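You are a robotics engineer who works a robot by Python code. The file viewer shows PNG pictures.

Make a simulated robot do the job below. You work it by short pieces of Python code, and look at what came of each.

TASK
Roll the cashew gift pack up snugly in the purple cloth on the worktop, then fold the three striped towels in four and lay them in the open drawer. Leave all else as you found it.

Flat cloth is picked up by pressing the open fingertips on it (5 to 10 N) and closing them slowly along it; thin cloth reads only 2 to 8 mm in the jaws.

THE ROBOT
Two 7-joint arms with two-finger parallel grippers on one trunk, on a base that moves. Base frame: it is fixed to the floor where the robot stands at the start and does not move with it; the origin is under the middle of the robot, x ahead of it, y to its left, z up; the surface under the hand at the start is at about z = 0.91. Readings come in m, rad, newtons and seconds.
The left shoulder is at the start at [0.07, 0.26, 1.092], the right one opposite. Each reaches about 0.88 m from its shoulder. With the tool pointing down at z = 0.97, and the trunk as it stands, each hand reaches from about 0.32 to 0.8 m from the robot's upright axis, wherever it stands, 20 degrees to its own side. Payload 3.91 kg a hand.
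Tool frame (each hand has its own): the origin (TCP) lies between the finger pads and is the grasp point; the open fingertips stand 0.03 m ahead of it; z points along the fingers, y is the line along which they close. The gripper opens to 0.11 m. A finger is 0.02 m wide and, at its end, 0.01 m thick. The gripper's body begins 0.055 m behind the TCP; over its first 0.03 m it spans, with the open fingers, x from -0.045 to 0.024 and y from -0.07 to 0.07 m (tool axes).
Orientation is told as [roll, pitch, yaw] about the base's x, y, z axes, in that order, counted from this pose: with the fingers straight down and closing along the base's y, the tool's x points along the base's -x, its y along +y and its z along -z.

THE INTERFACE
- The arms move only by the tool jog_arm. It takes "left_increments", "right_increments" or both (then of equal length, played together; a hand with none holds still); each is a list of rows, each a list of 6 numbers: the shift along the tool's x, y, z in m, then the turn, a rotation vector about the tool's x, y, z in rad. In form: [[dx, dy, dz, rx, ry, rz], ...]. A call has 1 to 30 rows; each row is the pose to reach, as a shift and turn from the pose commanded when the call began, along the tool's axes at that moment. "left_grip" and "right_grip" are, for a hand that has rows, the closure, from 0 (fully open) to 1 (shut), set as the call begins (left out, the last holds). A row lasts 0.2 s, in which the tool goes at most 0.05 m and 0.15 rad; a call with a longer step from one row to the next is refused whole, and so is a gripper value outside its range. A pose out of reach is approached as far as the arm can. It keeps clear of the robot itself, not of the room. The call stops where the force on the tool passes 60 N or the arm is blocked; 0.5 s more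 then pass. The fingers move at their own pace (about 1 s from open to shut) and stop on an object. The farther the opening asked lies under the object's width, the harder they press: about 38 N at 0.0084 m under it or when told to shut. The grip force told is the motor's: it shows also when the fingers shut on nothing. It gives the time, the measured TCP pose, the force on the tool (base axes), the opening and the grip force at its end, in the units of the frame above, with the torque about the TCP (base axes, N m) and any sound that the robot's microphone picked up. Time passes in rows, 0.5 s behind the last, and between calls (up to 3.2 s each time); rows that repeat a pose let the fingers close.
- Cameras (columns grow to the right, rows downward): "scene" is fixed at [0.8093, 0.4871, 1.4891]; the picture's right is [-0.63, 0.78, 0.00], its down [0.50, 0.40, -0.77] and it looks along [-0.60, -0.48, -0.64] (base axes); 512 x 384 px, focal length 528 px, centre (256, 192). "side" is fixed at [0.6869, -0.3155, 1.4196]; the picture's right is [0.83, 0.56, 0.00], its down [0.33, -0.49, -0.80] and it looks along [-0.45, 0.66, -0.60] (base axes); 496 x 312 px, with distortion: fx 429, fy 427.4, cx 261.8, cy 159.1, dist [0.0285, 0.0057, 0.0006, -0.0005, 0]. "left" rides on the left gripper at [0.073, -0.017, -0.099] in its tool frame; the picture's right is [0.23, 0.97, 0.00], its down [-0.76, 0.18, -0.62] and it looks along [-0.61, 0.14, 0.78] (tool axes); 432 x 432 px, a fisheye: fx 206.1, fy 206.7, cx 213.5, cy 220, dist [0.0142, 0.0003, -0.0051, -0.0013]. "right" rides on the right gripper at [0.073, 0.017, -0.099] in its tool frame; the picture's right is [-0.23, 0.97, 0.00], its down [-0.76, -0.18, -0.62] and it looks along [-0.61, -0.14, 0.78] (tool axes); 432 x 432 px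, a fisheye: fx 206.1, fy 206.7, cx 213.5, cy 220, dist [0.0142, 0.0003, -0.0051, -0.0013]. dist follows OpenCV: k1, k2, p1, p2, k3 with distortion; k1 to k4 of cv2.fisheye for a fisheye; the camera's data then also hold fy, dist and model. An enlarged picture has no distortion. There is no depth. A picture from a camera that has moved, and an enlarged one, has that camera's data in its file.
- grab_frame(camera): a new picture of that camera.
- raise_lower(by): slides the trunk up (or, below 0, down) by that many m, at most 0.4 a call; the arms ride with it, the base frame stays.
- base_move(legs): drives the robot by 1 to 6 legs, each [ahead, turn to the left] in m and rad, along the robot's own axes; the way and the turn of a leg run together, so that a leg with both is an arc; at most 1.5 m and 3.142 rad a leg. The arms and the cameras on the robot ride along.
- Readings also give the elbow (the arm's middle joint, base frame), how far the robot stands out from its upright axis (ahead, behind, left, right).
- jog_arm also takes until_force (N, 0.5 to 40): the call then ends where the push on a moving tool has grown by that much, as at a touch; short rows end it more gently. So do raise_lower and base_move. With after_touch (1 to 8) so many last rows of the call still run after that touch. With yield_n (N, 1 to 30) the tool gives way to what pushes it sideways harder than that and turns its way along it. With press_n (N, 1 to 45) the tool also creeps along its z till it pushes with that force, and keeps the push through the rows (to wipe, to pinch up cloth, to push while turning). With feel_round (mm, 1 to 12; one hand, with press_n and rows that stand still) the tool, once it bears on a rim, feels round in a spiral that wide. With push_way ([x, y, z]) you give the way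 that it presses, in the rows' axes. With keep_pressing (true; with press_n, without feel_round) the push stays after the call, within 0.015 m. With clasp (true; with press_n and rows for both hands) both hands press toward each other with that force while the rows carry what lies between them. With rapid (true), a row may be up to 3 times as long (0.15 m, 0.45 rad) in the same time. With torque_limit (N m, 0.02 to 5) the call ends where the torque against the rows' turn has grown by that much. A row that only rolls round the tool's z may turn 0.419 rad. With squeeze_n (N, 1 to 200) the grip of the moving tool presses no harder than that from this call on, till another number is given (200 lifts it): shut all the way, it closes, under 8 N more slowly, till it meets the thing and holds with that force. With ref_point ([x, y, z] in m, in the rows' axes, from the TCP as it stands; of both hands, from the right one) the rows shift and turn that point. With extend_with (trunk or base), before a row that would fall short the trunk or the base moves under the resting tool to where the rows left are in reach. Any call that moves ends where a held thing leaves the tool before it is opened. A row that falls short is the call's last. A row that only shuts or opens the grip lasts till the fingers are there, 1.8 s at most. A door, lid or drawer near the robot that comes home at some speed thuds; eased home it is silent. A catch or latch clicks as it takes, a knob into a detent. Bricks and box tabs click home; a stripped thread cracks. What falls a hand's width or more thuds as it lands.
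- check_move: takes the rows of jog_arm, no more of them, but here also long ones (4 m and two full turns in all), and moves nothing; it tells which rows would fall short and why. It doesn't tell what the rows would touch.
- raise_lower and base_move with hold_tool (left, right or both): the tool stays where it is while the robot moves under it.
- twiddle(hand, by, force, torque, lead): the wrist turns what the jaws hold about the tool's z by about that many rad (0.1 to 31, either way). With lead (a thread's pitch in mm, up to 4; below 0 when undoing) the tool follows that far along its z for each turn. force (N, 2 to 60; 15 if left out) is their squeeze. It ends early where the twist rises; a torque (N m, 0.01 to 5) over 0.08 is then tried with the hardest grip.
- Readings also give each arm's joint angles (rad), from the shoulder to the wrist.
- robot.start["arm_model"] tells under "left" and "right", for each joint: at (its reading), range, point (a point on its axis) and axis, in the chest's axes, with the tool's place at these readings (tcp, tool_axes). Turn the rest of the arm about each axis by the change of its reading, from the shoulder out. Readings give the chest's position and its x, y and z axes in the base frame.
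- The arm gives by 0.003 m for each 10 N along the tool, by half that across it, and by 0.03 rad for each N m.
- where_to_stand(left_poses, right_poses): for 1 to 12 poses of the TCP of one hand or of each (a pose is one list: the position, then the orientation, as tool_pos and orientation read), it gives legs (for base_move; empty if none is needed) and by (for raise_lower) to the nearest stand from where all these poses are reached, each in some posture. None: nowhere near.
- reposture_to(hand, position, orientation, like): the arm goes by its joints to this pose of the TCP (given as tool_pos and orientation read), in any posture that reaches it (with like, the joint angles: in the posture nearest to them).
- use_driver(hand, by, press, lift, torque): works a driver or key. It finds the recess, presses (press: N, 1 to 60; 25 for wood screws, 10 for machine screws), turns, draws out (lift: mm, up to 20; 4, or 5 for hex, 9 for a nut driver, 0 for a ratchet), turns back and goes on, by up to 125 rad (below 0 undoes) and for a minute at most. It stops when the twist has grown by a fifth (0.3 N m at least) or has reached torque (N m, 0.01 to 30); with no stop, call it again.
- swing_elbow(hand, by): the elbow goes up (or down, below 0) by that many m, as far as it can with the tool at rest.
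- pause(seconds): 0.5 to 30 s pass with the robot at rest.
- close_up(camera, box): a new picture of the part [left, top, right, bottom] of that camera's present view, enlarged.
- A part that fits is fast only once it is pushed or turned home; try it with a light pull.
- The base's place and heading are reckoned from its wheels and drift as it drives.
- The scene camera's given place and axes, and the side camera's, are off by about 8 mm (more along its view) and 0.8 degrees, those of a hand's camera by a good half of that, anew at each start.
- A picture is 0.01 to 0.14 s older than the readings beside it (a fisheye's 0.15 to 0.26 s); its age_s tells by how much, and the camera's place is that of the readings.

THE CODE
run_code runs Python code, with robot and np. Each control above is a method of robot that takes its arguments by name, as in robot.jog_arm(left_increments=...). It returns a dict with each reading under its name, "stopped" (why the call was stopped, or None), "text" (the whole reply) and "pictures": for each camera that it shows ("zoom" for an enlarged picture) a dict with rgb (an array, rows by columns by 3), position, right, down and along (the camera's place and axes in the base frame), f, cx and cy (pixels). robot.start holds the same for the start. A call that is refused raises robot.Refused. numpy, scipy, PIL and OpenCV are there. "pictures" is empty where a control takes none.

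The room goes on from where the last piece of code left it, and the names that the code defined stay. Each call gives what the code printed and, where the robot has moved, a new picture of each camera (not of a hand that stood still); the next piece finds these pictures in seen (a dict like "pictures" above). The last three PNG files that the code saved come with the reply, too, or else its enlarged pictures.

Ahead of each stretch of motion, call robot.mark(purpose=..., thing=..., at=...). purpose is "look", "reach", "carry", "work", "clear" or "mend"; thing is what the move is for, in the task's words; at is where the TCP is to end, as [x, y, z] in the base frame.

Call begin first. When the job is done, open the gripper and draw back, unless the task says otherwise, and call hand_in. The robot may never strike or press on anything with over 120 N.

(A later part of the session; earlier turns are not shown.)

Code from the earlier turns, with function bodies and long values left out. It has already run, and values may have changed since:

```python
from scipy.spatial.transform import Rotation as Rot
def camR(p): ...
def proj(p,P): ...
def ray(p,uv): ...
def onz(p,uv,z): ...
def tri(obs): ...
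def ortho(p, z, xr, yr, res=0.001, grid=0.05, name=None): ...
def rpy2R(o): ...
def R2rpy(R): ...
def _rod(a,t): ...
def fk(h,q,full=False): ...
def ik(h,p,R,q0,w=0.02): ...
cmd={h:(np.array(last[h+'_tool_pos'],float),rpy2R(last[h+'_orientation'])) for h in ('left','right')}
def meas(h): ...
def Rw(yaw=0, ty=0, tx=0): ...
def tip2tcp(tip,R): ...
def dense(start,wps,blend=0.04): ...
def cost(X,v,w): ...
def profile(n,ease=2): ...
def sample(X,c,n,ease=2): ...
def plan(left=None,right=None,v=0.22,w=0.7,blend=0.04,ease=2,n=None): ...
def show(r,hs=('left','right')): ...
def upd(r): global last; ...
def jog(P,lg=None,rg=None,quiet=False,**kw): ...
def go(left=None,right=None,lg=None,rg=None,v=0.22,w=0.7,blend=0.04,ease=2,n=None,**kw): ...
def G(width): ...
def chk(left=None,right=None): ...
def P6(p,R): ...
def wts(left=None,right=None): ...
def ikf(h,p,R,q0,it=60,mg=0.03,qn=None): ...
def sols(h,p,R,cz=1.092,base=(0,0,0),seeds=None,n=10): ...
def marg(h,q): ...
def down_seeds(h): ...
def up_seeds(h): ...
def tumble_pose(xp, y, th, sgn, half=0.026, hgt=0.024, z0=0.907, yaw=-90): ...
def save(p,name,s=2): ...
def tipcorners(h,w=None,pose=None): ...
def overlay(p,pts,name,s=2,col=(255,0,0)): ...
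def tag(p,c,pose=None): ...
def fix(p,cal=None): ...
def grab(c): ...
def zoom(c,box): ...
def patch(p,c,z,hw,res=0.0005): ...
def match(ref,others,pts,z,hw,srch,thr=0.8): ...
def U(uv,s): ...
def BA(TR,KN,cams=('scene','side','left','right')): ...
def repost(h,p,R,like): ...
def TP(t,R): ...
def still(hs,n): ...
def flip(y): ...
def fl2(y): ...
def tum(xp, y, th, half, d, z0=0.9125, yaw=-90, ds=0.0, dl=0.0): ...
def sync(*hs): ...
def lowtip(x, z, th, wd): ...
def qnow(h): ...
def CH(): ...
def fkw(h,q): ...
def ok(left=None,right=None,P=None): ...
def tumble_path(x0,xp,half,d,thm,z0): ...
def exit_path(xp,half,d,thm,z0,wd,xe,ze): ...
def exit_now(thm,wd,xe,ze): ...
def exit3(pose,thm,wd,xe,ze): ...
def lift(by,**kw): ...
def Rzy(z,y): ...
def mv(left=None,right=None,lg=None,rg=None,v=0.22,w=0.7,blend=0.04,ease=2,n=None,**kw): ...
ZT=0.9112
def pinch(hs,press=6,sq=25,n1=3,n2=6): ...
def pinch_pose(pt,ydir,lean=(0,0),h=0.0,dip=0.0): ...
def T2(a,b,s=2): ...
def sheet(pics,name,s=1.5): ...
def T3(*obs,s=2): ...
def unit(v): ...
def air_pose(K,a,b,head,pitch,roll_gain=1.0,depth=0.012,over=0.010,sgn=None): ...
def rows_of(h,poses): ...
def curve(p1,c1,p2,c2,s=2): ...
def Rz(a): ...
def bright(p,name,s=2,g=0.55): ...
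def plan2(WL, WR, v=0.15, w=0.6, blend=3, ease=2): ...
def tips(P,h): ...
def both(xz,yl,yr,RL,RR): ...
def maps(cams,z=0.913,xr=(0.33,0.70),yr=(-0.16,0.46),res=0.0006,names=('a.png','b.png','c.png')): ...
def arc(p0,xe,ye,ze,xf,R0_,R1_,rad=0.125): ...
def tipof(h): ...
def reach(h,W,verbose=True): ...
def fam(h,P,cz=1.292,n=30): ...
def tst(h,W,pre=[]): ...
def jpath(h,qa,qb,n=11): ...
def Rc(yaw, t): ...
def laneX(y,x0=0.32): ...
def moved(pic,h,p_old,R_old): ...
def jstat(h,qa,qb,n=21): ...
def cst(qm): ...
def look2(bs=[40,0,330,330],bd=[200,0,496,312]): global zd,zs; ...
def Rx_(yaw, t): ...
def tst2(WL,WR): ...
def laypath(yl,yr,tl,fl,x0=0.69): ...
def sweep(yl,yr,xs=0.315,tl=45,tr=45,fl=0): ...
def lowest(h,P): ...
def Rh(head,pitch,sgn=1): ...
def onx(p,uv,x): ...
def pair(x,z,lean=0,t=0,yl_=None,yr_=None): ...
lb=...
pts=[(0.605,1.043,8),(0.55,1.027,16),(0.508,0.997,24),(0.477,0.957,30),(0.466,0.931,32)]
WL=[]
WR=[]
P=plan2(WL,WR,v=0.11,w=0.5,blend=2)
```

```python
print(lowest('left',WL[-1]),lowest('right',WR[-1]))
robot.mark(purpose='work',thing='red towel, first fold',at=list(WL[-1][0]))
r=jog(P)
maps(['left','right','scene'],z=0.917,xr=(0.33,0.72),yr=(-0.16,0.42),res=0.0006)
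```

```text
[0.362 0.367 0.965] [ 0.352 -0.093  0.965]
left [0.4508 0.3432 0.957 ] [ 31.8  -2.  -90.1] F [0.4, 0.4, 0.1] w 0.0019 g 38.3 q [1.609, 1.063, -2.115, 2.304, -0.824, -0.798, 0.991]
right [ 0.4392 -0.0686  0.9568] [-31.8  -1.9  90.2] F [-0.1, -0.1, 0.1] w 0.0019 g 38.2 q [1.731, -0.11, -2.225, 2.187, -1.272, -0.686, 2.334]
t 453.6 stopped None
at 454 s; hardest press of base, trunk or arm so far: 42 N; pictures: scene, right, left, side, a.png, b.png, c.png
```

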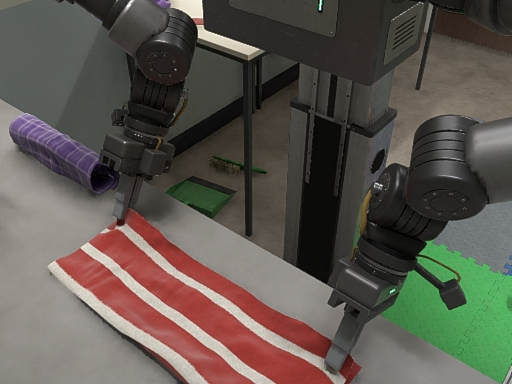

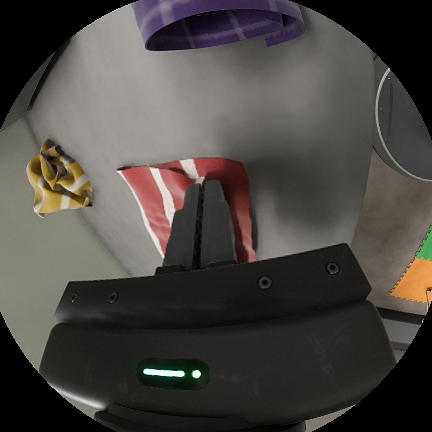

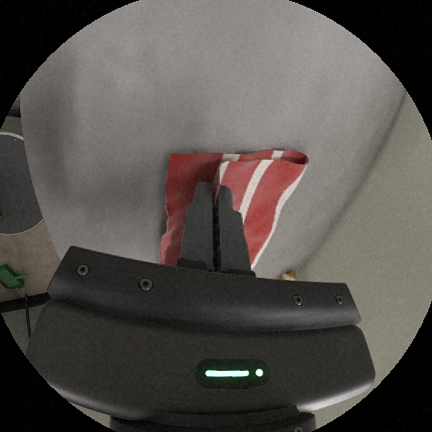

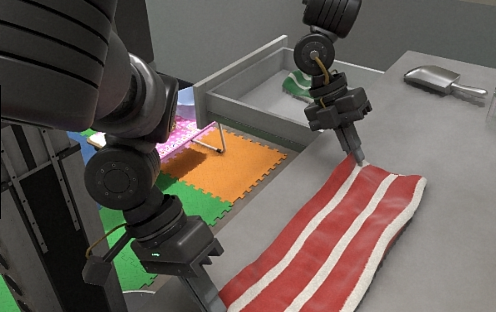

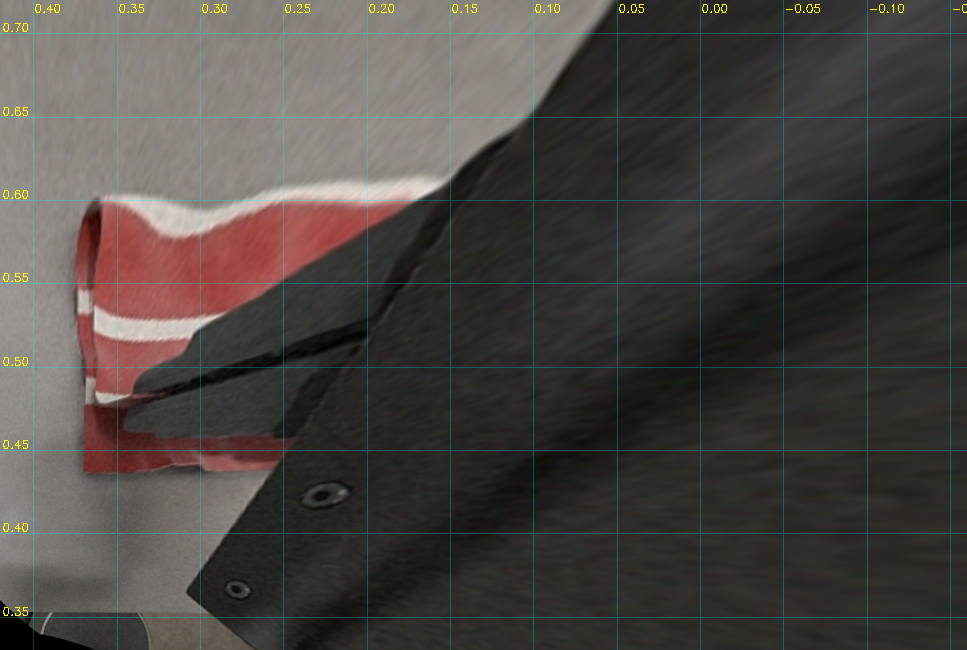

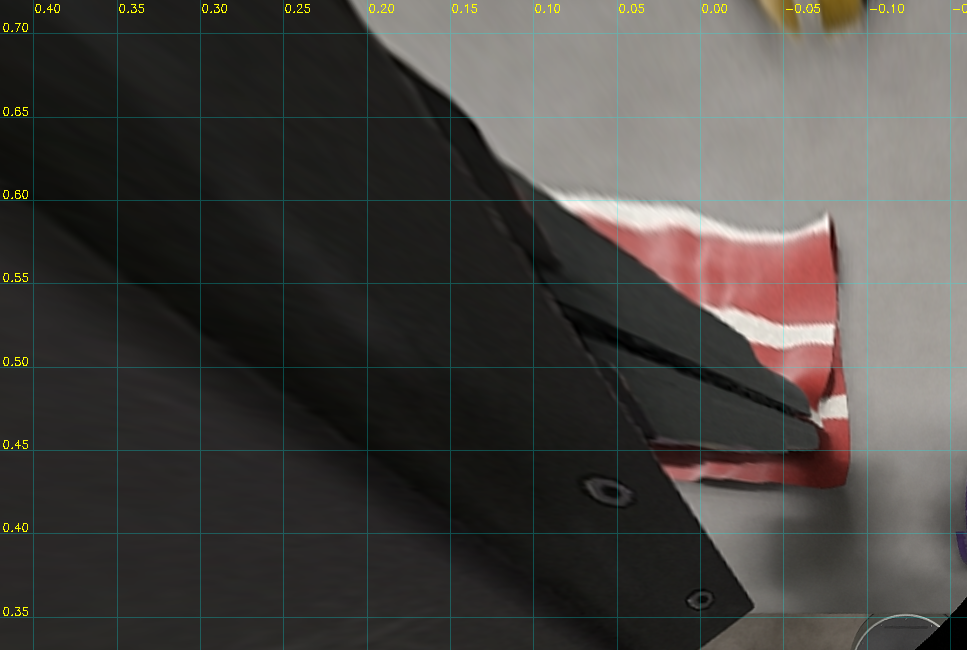

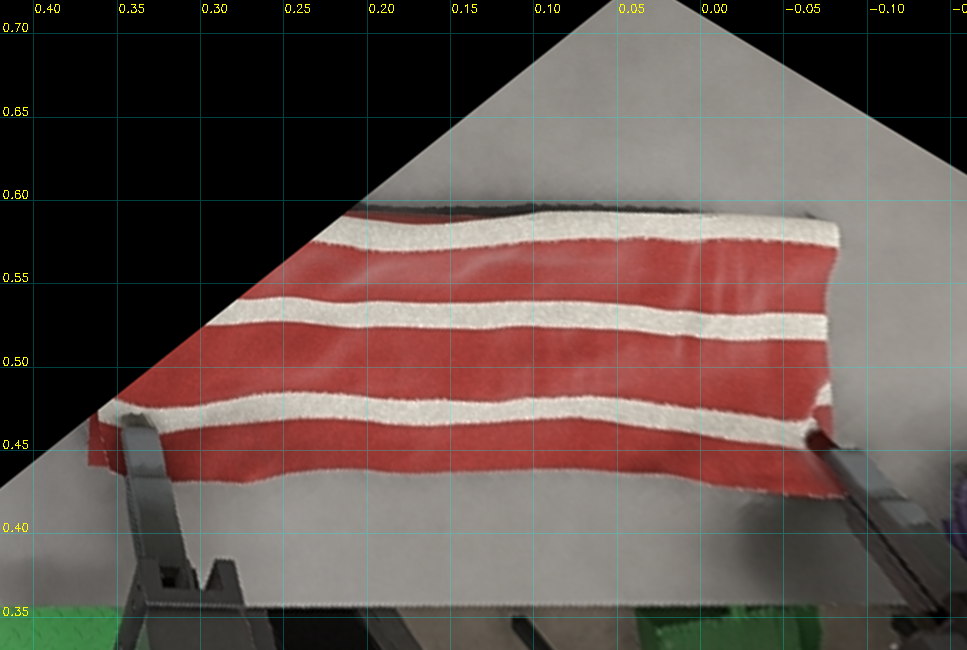

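```python
tl=tipof('left'); tr=tipof('right'); Rl=cmd['left'][1]; Rr=cmd['right'][1]
WL=[TP(tl+[-0.006,0.022,0.004],Rl),TP(tl+[-0.018,0.04,0.035],Rl)]
WR=[TP(tr+[-0.006,-0.020,0.004],Rr),TP(tr+[-0.018,-0.034,0.04],Rr)]
P=plan2(WL,WR,v=0.08,w=0.5,blend=1,ease=1); P={h:[cmd[h]]*2+P[h] for h in P}
assert ok(P=P)
robot.mark(purpose='clear',thing='red towel',at=list(WL[-1][0]))
r=jog(P,lg=G(0.024),rg=G(0.024),quiet=True)
WL=[TP([0.47,0.32,1.03],Rw(-115,-15,0)),TP([0.51,0.16,1.02],Rw(-175,0,0)),TP([0.513,0.141,0.985],Rw(-180,0,0))]
WR=[TP([0.45,-0.12,1.06],Rw(-260,-25,0)),TP([0.47,-0.16,1.15],Rw(-230,-20,0))]
robot.mark(purpose='reach',thing='red towel, middle of the strip',at=list(WL[-1][0]))
r=mv(left=WL,right=WR,lg=G(0.105),v=0.2,w=0.7)
maps(['left','scene','side'],z=0.917,xr=(0.33,0.72),yr=(-0.16,0.42),res=0.0006)
```

```text
left [0.5131 0.1405 1.0153] [  0.    0.  179.8] F [0.2, 0.0, 0.3] w 0.1046 g 0.0 q [1.827, 0.295, -2.037, 1.778, -1.143, 0.162, -0.113]
right [ 0.4594 -0.1596  1.178 ] [-15.3  12.7 128.4] F [-0.2, 0.0, 0.4] w 0.024 g 0.2 q [2.302, 0.379, -2.0, 2.288, -1.131, 0.093, 1.15]
t 459.4 stopped None
at 459 s; hardest press of base, trunk or arm so far: 42 N; pictures: scene, right, left, side, a.png, b.png, c.png
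```

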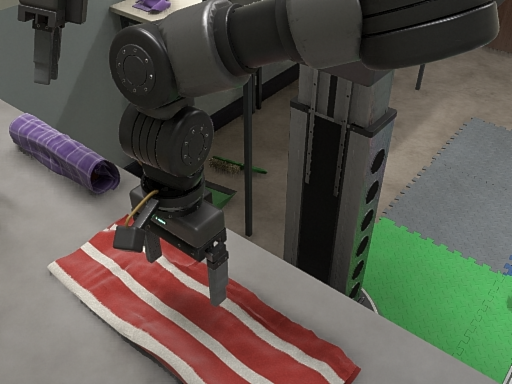

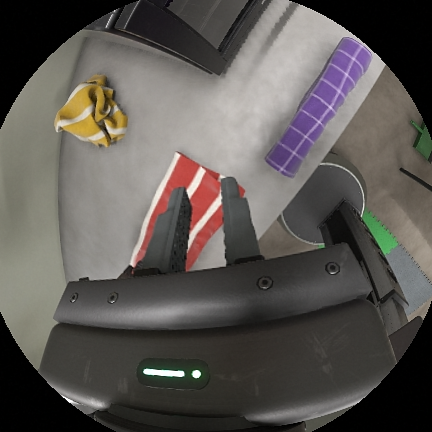

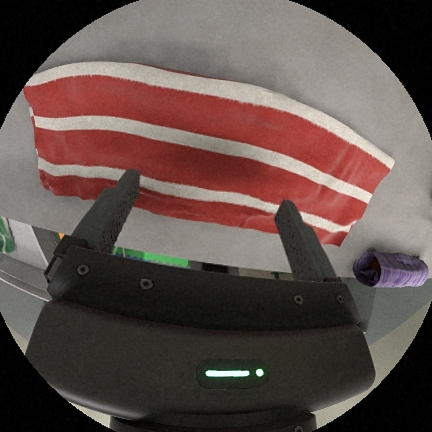

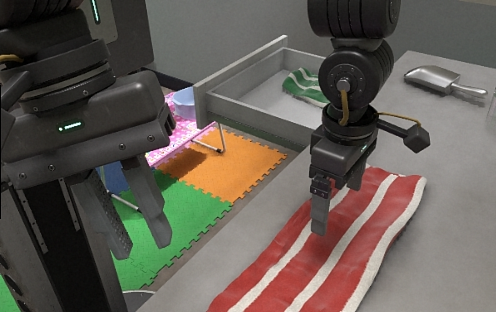

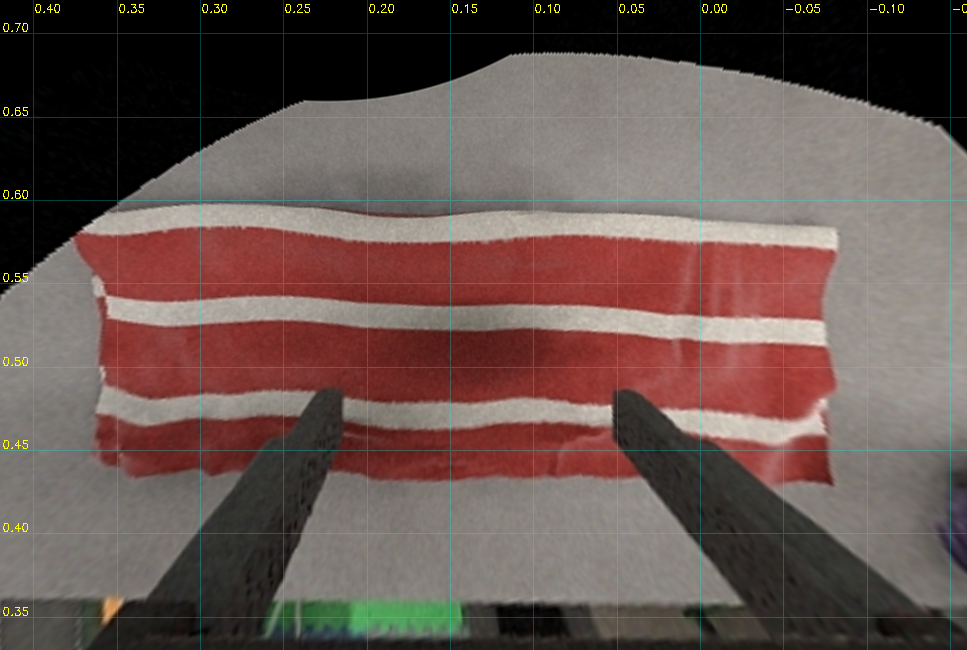

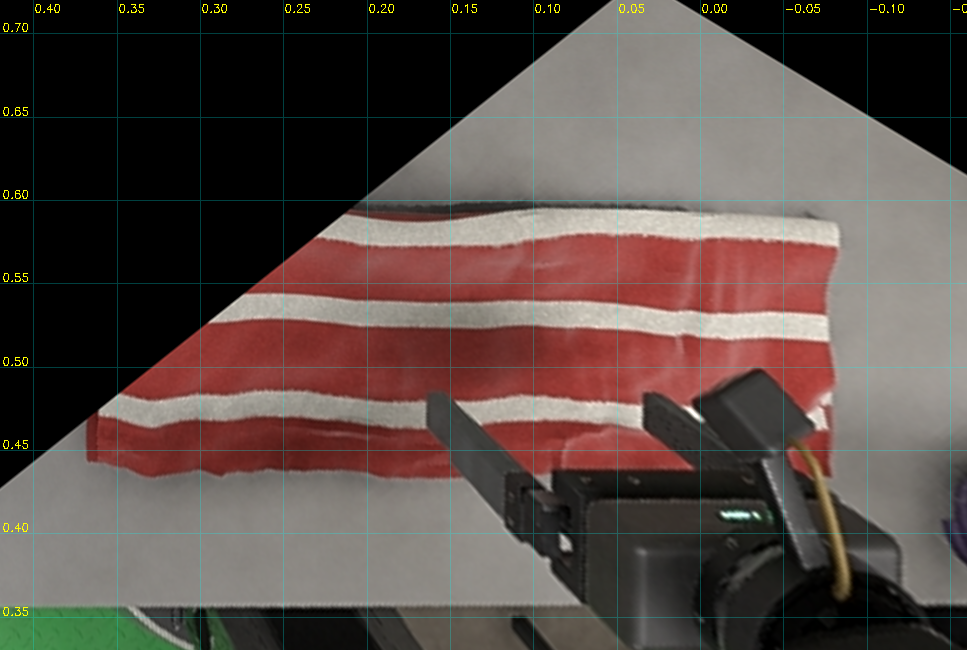

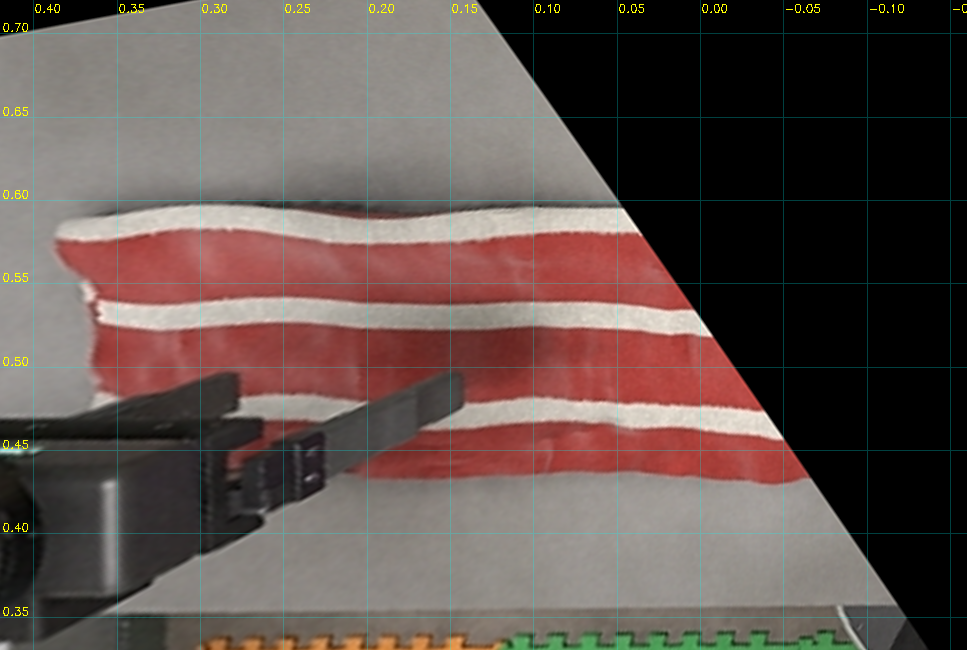

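```python
def path_red(X,yaw1,t1,t2,t3,ty=0,y0=0.45):
    return [TP([0.50,0.16,1.14],Rw(-180,0,0)),TP([0.42,0.32,1.15],Rw(-180,ty*0.5,-t1*0.5)),TP([0.25,0.44,1.12],Rw(yaw1,ty,-t1)),TP([X+0.03,y0,1.04],Rw(yaw1,ty,-t1)),TP([X,y0,0.975],Rw(yaw1,ty,-t1)),
            TP([X,0.55,0.965],Rw(-180,ty*0.5,-t1)),TP([X,0.63,0.92],Rw(-180,0,-t2)),TP([X,0.70,0.865],Rw(-180,0,-t2)),TP([X,0.745,0.82],Rw(-180,0,-t3)),TP([X,0.76,0.80],Rw(-180,0,-t3))]
for X in (0.055,0.25):
  for t1 in (10,20,30,40):
    for ty in (0,15):
        print(X,t1,ty,tst('left',path_red(X,-180,t1,20,15,ty)))
```

```text
0.055 10 0 row 3, 4, 5, 6, 7, 8, 9, 10 (row 3: joint 1, 3, 4, 5 at its end (1 is at the shoulder); short by 0.049 m and 0.017 rad
0.055 10 15 row 3, 4, 5, 6, 7, 8, 9, 10 (row 3: joint 3, 5 at its end (1 is at the shoulder); short by 0.033 m and 0.017 rad
0.055 20 0 row 3, 4, 5, 6, 7, 8, 9, 10 (row 3: joint 1, 3, 5 at its end (1 is at the shoulder); short by 0.065 m and 0.052 rad
0.055 20 15 row 3, 4, 5, 6, 7, 8, 9, 10 (row 3: joint 3, 5 at its end (1 is at the shoulder); short by 0.047 m and 0.035 rad
0.055 30 0 row 3, 4, 5, 6, 7, 8, 9, 10 (row 3: joint 1, 3, 5 at its end (1 is at the shoulder); short by 0.077 m and 0.087 rad
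0.055 30 15 row 3, 4, 5, 6, 7, 8, 9, 10 (row 3: joint 3, 5 at its end (1 is at the shoulder); short by 0.056 m and 0.07 rad
0.055 40 0 row 3, 4, 5, 6, 7, 8, 9, 10 (row 3: joint 1, 3, 5 at its end (1 is at the shoulder); short by 0.086 m and 0.14 rad
0.055 40 15 row 3, 4, 5, 6, 7, 8, 9, 10 (row 3: joint 3, 5 at its end (1 is at the shoulder); short by 0.062 m and 0.105 rad
0.25 10 0 row 3, 4, 5, 6, 7, 8, 9, 10 (row 3: joint 1, 3, 4, 5 at its end (1 is at the shoulder); short by 0.049 m and 0.017 rad
0.25 10 15 row 3, 4, 6, 7, 8, 9, 10 (row 3: joint 3, 5 at its end (1 is at the shoulder); short by 0.033 m and 0.017 rad
0.25 20 0 row 3, 4, 5, 6, 7, 8, 9, 10 (row 3: joint 1, 3, 5 at its end (1 is at the shoulder); short by 0.065 m and 0.052 rad
0.25 20 15 row 3, 4, 5, 6, 7, 8, 9, 10 (row 3: joint 3, 5 at its end (1 is at the shoulder); short by 0.047 m and 0.035 rad
0.25 30 0 row 3, 4, 5, 6, 7, 8, 9, 10 (row 3: joint 1, 3, 5 at its end (1 is at the shoulder); short by 0.077 m and 0.087 rad
0.25 30 15 row 3, 4, 5, 6, 7, 8, 9, 10 (row 3: joint 3, 5 at its end (1 is at the shoulder); short by 0.056 m and 0.07 rad
0.25 40 0 row 3, 4, 5, 6, 7, 8, 9, 10 (row 3: joint 1, 3, 5 at its end (1 is at the shoulder); short by 0.086 m and 0.14 rad
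0.25 40 15 row 3, 4, 5, 6, 7, 8, 9, 10 (row 3: joint 3, 5 at its end (1 is at the shoulder); short by 0.062 m and 0.105 rad
at 459 s; hardest press of base, trunk or arm so far: 42 N; pictures: scene, side
```

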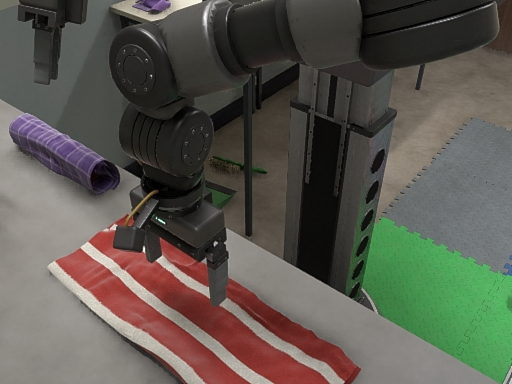

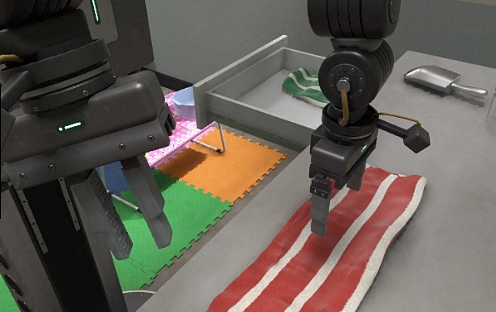

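```python
def rotW(W,deg):
    M=Rot.from_euler('z',deg,degrees=True).as_matrix(); return [(M@p,M@R) for p,R in W]
def sweep(X,t1,t2,t3,y0=0.455,yaw=-180):
    return [TP([X,y0,1.03],Rw(yaw,0,-t1)),TP([X,y0,0.975],Rw(yaw,0,-t1)),TP([X,0.55,0.965],Rw(yaw,0,-t1)),TP([X,0.63,0.92],Rw(yaw,0,-t2)),TP([X,0.70,0.865],Rw(yaw,0,-t2)),TP([X,0.745,0.82],Rw(yaw,0,-t3)),TP([X,0.765,0.797],Rw(yaw,0,-t3))]
for ang in (35,40,45,50,55):
    for t in ((10,15,20),(10,10,10),(0,0,0)):
        print(ang,t,tst('left',[TP([0.48,0.2,1.14],Rw(-180,0,0))]+rotW(sweep(0.05,*t),-ang)))
```

```text
35 (10, 15, 20) row 2 (row 2: joint 3, 4 at its end (1 is at the shoulder); short by 0.015 m and 0.035 rad
35 (10, 10, 10) row 2 (row 2: joint 3, 4 at its end (1 is at the shoulder); short by 0.015 m and 0.035 rad
35 (0, 0, 0) row 2, 3 (row 2: joint 3, 4 at its end (1 is at the shoulder); short by 0.068 m and 0.157 rad
40 (10, 15, 20) row 8 (row 8: joint 3 at its end (1 is at the shoulder); short by 0.021 m and 0.0 rad
40 (10, 10, 10) OK
40 (0, 0, 0) row 2, 3 (row 2: joint 3, 4 at its end (1 is at the shoulder); short by 0.027 m and 0.087 rad
45 (10, 15, 20) row 7, 8 (row 7: joint 3 at its end (1 is at the shoulder); short by 0.01 m and 0.017 rad; the last pose is in reach with 
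45 (10, 10, 10) OK
45 (0, 0, 0) OK
50 (10, 15, 20) row 7, 8 (row 7: joint 3 at its end (1 is at the shoulder); short by 0.027 m and 0.035 rad; the last pose is in reach with
50 (10, 10, 10) row 8 (row 8: joint 3 at its end (1 is at the shoulder); short by 0.011 m and 0.0 rad
50 (0, 0, 0) OK
55 (10, 15, 20) row 7, 8 (row 7: joint 3 at its end (1 is at the shoulder); short by 0.045 m and 0.07 rad; the last pose is in reach with 
55 (10, 10, 10) row 7, 8 (row 7: joint 3 at its end (1 is at the shoulder); short by 0.007 m and 0.0 rad; the last pose is in reach with t
55 (0, 0, 0) OK
at 459 s; hardest press of base, trunk or arm so far: 42 N; pictures: scene, side
```

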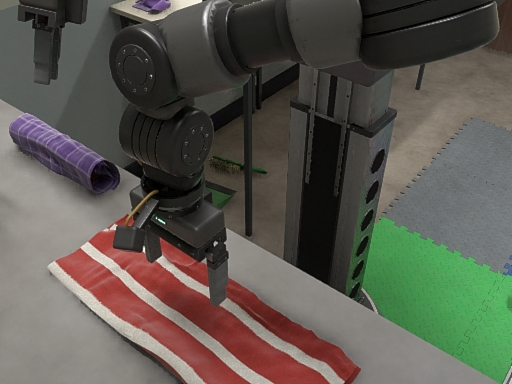

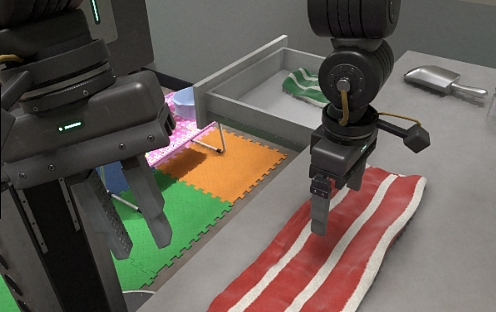

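```python
def up(W,h): return [(p+[0,0,h],R) for p,R in W]
for h in (0,0.06,0.12):
  for ang in (30,35,40,45):
    out=[]
    for t in ((20,20,20),(25,25,28),(15,15,15)):
        s=tst('left',up([TP([0.48,0.2,1.14],Rw(-180,0,0))]+rotW(sweep(0.05,*t),-ang),h))
        out.append(s[:s.find('(')]+s[s.find('short by'):][:18] if s!='OK' else s)
    print(h,ang,out)
```

```text
0 30 ['OK', 'row 8 short by 0.031 m a', 'row 2, 3 short by 0.047 m a']
0 35 ['OK', 'row 7, 8 short by 0.017 m a', 'OK']
0 40 ['row 8 short by 0.021 m a', 'row 7, 8 short by 0.033 m a', 'OK']
0 45 ['row 7, 8 short by 0.012 m a', 'row 7, 8 short by 0.051 m a', 'row 8 short by 0.016 m a']
0.06 30 ['OK', 'row 8 short by 0.031 m a', 'row 2, 3 short by 0.049 m a']
0.06 35 ['OK', 'row 7, 8 short by 0.014 m a', 'OK']
0.06 40 ['row 8 short by 0.01 m an', 'row 7, 8 short by 0.028 m a', 'OK']
0.06 45 ['row 7, 8 short by 0.003 m a', 'row 7, 8 short by 0.045 m a', 'OK']
0.12 30 ['row 4 short by 0.006 m a', 'row 4, 8 short by 0.006 m a', 'row 2, 3, 5 short by 0.012 m a']
0.12 35 ['OK', 'row 7, 8 short by 0.014 m a', 'OK']
0.12 40 ['row 8 short by 0.006 m a', 'row 7, 8 short by 0.029 m a', 'OK']
0.12 45 ['row 8 short by 0.03 m an', 'row 7, 8 short by 0.045 m a', 'OK']
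at 459 s; hardest press of base, trunk or arm so far: 42 N; pictures: scene, side
```

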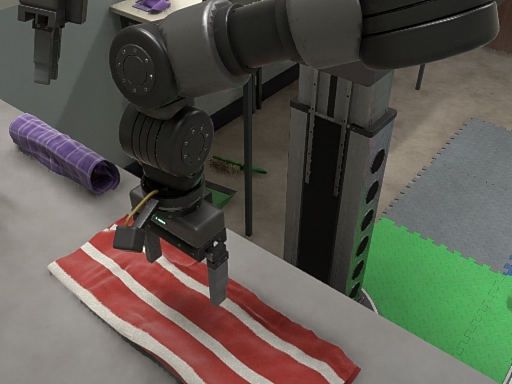

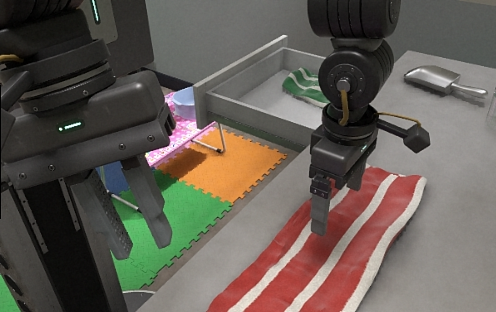

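```python
W=[TP([0.513,0.143,ZT+0.006],Rw(-181.2,0,0))]
robot.mark(purpose='reach',thing='red towel, middle of the strip',at=list(W[-1][0]))
r=mv(left=W,v=0.1,quiet=True)
r=pinch('left',press=8,sq=40)
pL=zoom('left',[60,40,380,360]); bright(pL,'a.png',g=0.7)
pS=zoom('scene',[40,180,380,384]); bright(pS,'b.png',g=0.7)
pD=zoom('side',[200,130,460,312]); bright(pD,'c.png',g=0.7)
```

```text
pressed [[-0.1, 1.6, 8.0]] [0.9415]
left [0.5132 0.142  0.9416] [  0.2   0.2 178.9] F [0.8, -0.6, 7.2] w 0.0036 g 16.3 q [1.679, 0.281, -2.082, 1.702, -1.075, 0.04, -0.183]
t 469.0 stopped None
at 469 s; hardest press of base, trunk or arm so far: 42 N; pictures: scene, left, side, a.png, b.png, c.png
```

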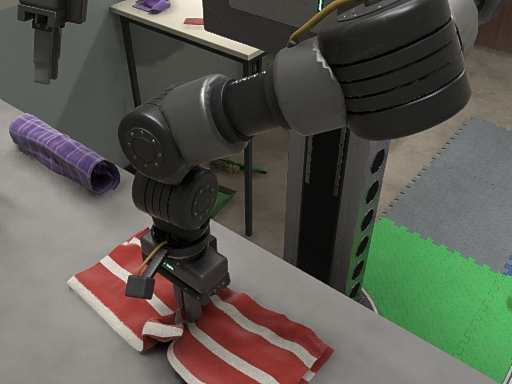

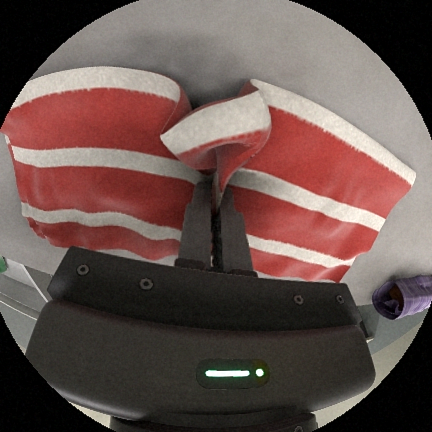

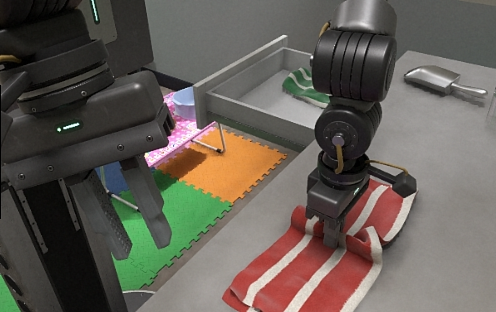

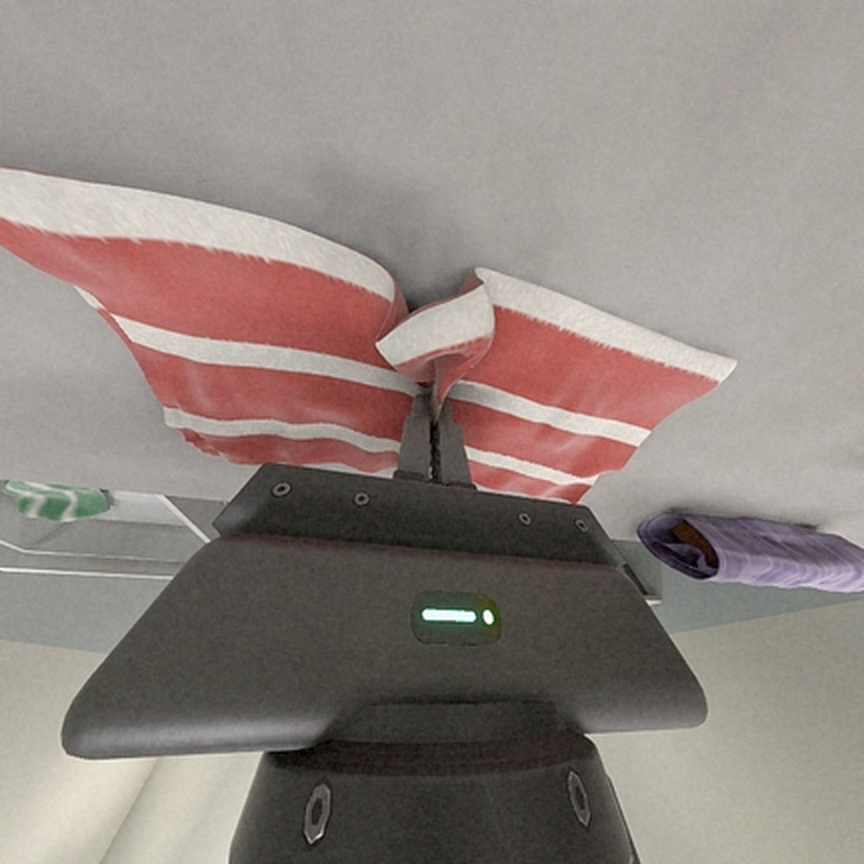

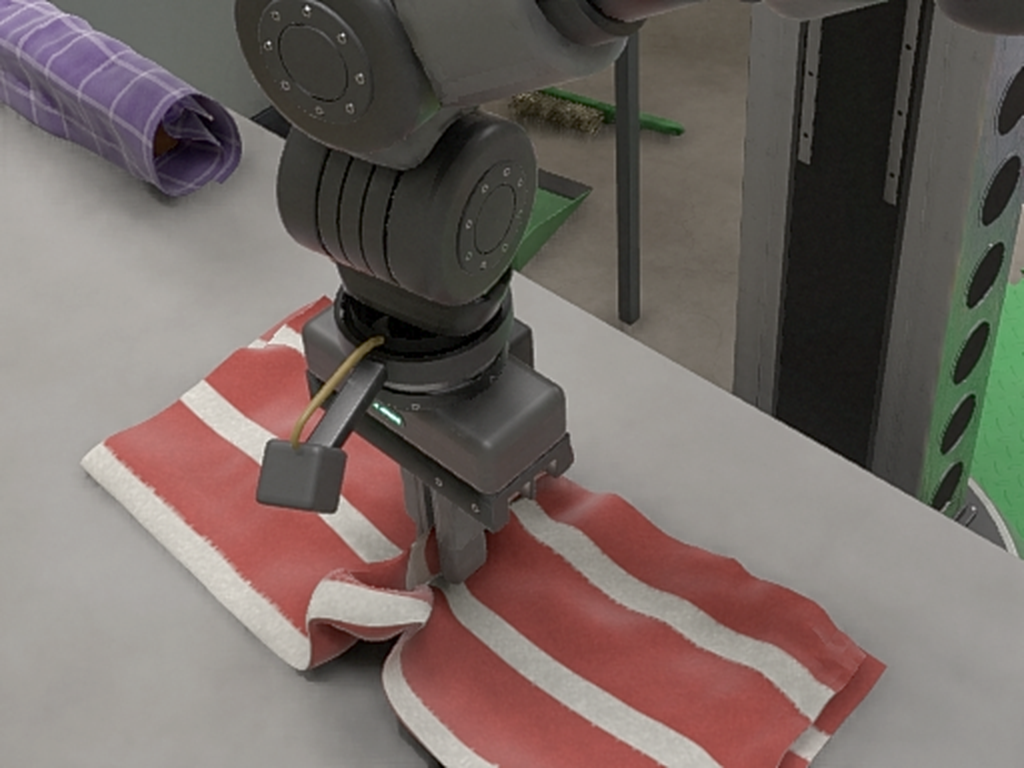

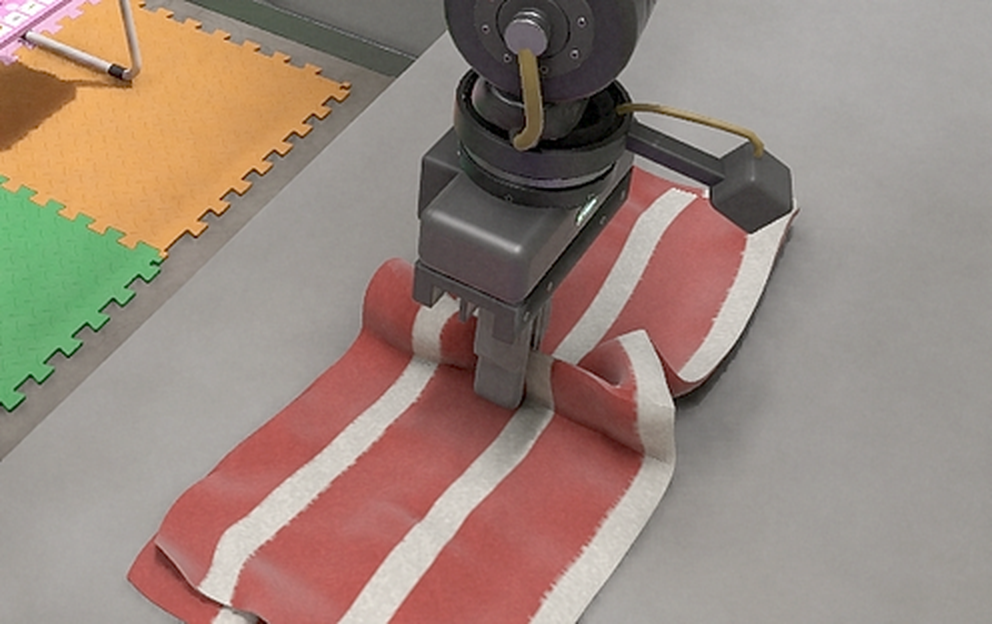

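```python
W=[TP([0.513,0.143,1.02],Rw(-181.2,0,0))]
robot.mark(purpose='work',thing='red towel, second fold',at=list(W[-1][0]))
r=mv(left=W,v=0.08,lg=1.0,squeeze_n=45)
pS=zoom('scene',[40,130,380,384]); bright(pS,'a.png',g=0.7)
pD=zoom('side',[200,100,460,290]); bright(pD,'b.png',g=0.7)
pR=zoom('right',[110,110,290,290]); bright(pR,'c.png',g=0.7)
```

```text
left [0.5136 0.1433 1.0468] [ -0.3  -0.2 178.8] F [0.3, -0.1, -0.2] w 0.0036 g 16.1 q [1.868, 0.314, -1.981, 1.791, -1.21, 0.211, -0.134]
t 471.2 stopped None
at 471 s; hardest press of base, trunk or arm so far: 42 N; pictures: scene, left, side, a.png, b.png, c.png
```

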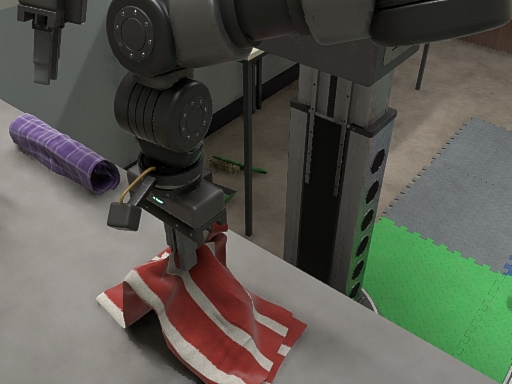

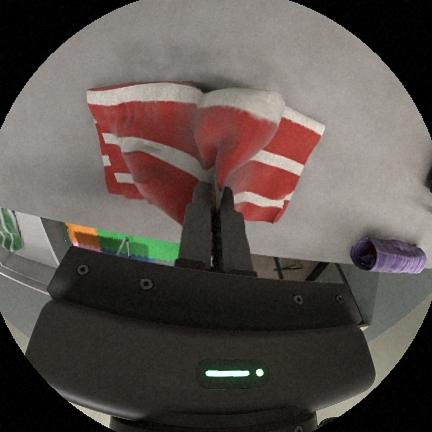

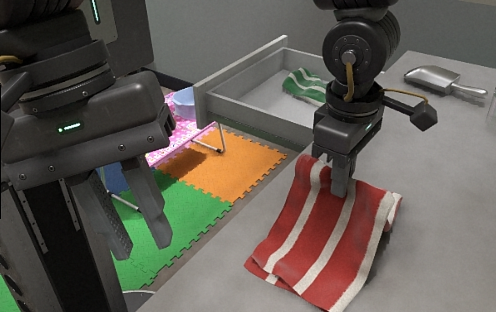

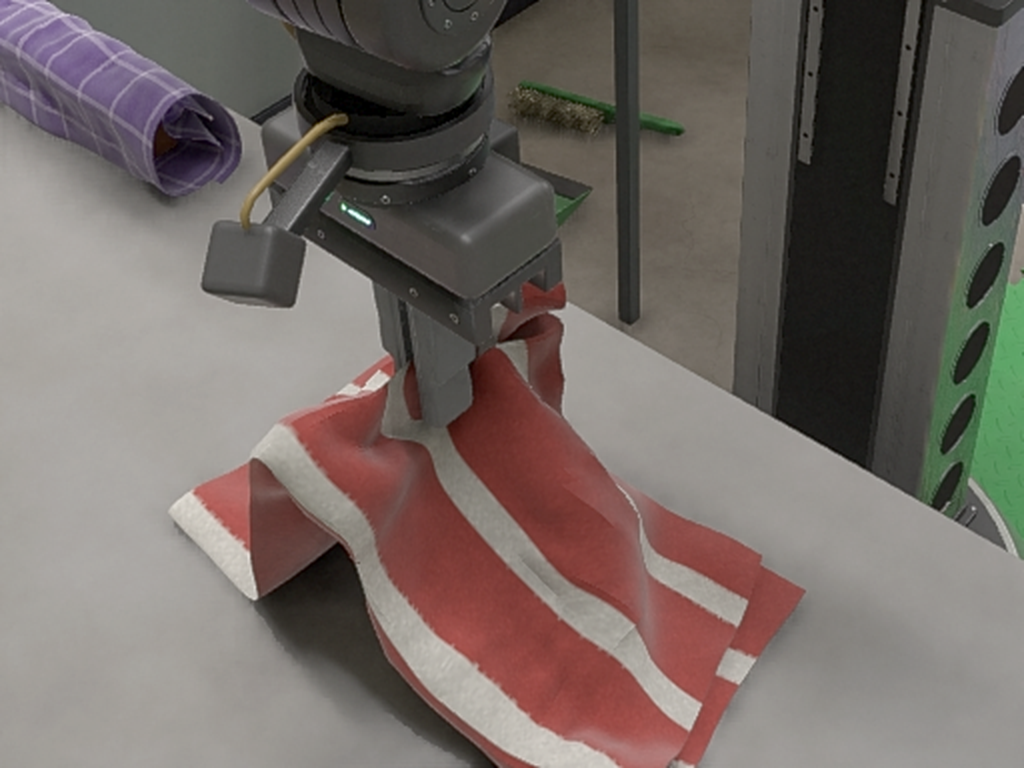

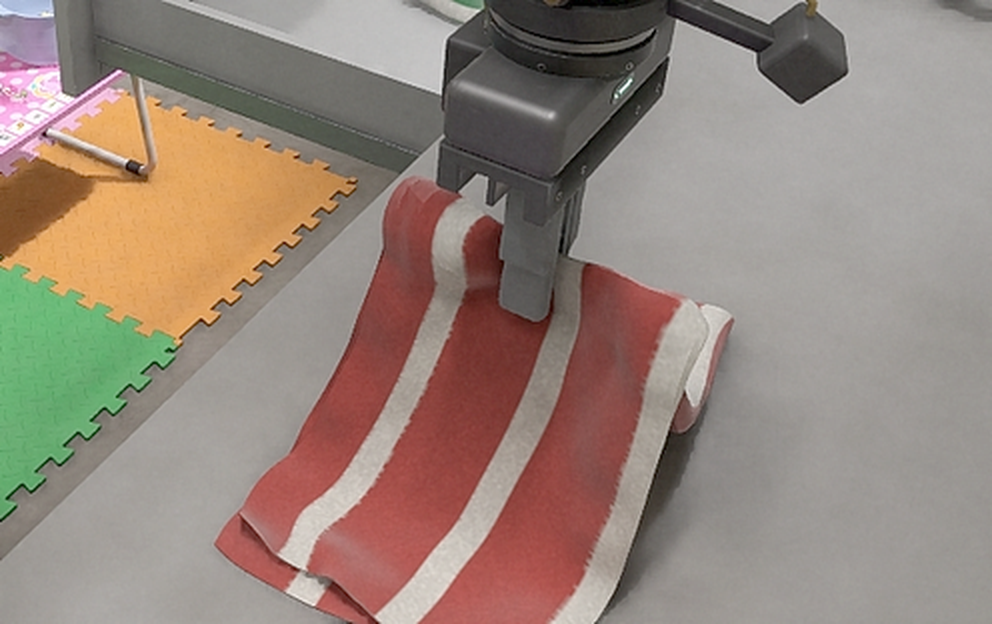

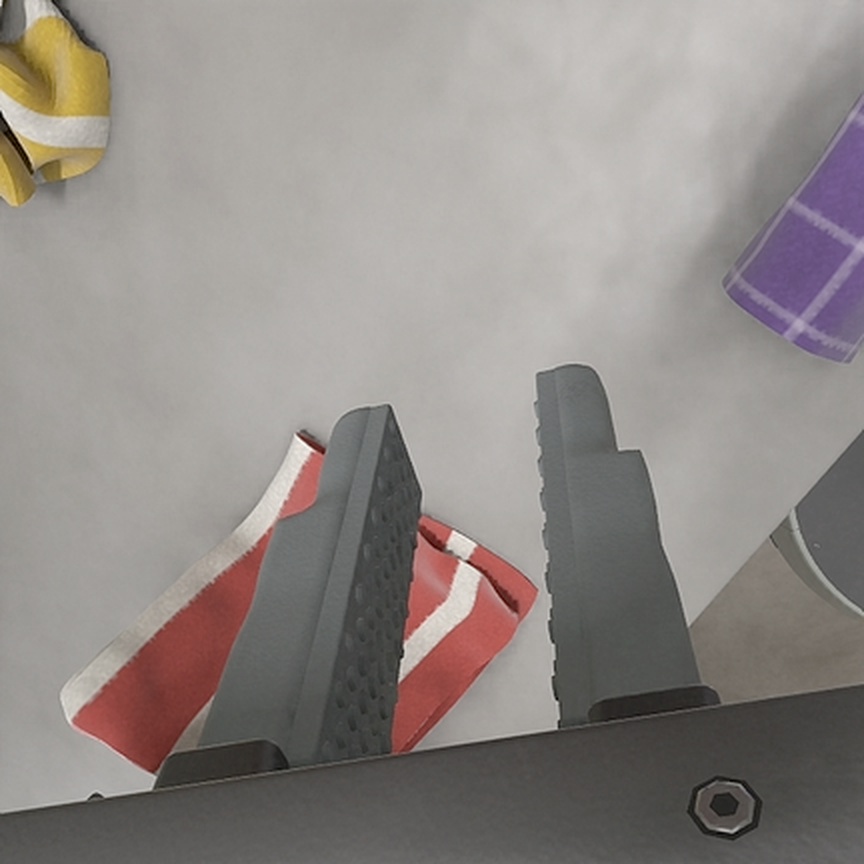

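```python
W=[TP([0.508,0.143,1.15],Rw(-181.2,0,0))]
robot.mark(purpose='work',thing='red towel, second fold',at=list(W[-1][0]))
r=mv(left=W,v=0.09)
pS=zoom('scene',[60,100,330,350]); bright(pS,'a.png',g=0.7)
pD=zoom('side',[220,30,460,260]); bright(pD,'b.png',g=0.7)
pL=zoom('left',[110,90,330,310]); bright(pL,'c.png',g=0.7)
```

```text
left [0.509  0.1426 1.176 ] [ -0.4  -0.2 178.8] F [-0.2, -0.3, -0.6] w 0.0036 g 16.5 q [2.189, 0.295, -2.03, 1.799, -1.189, 0.517, -0.126]
t 473.9 stopped None
at 475 s; hardest press of base, trunk or arm so far: 42 N; pictures: scene, left, side, a.png, b.png, c.png
```

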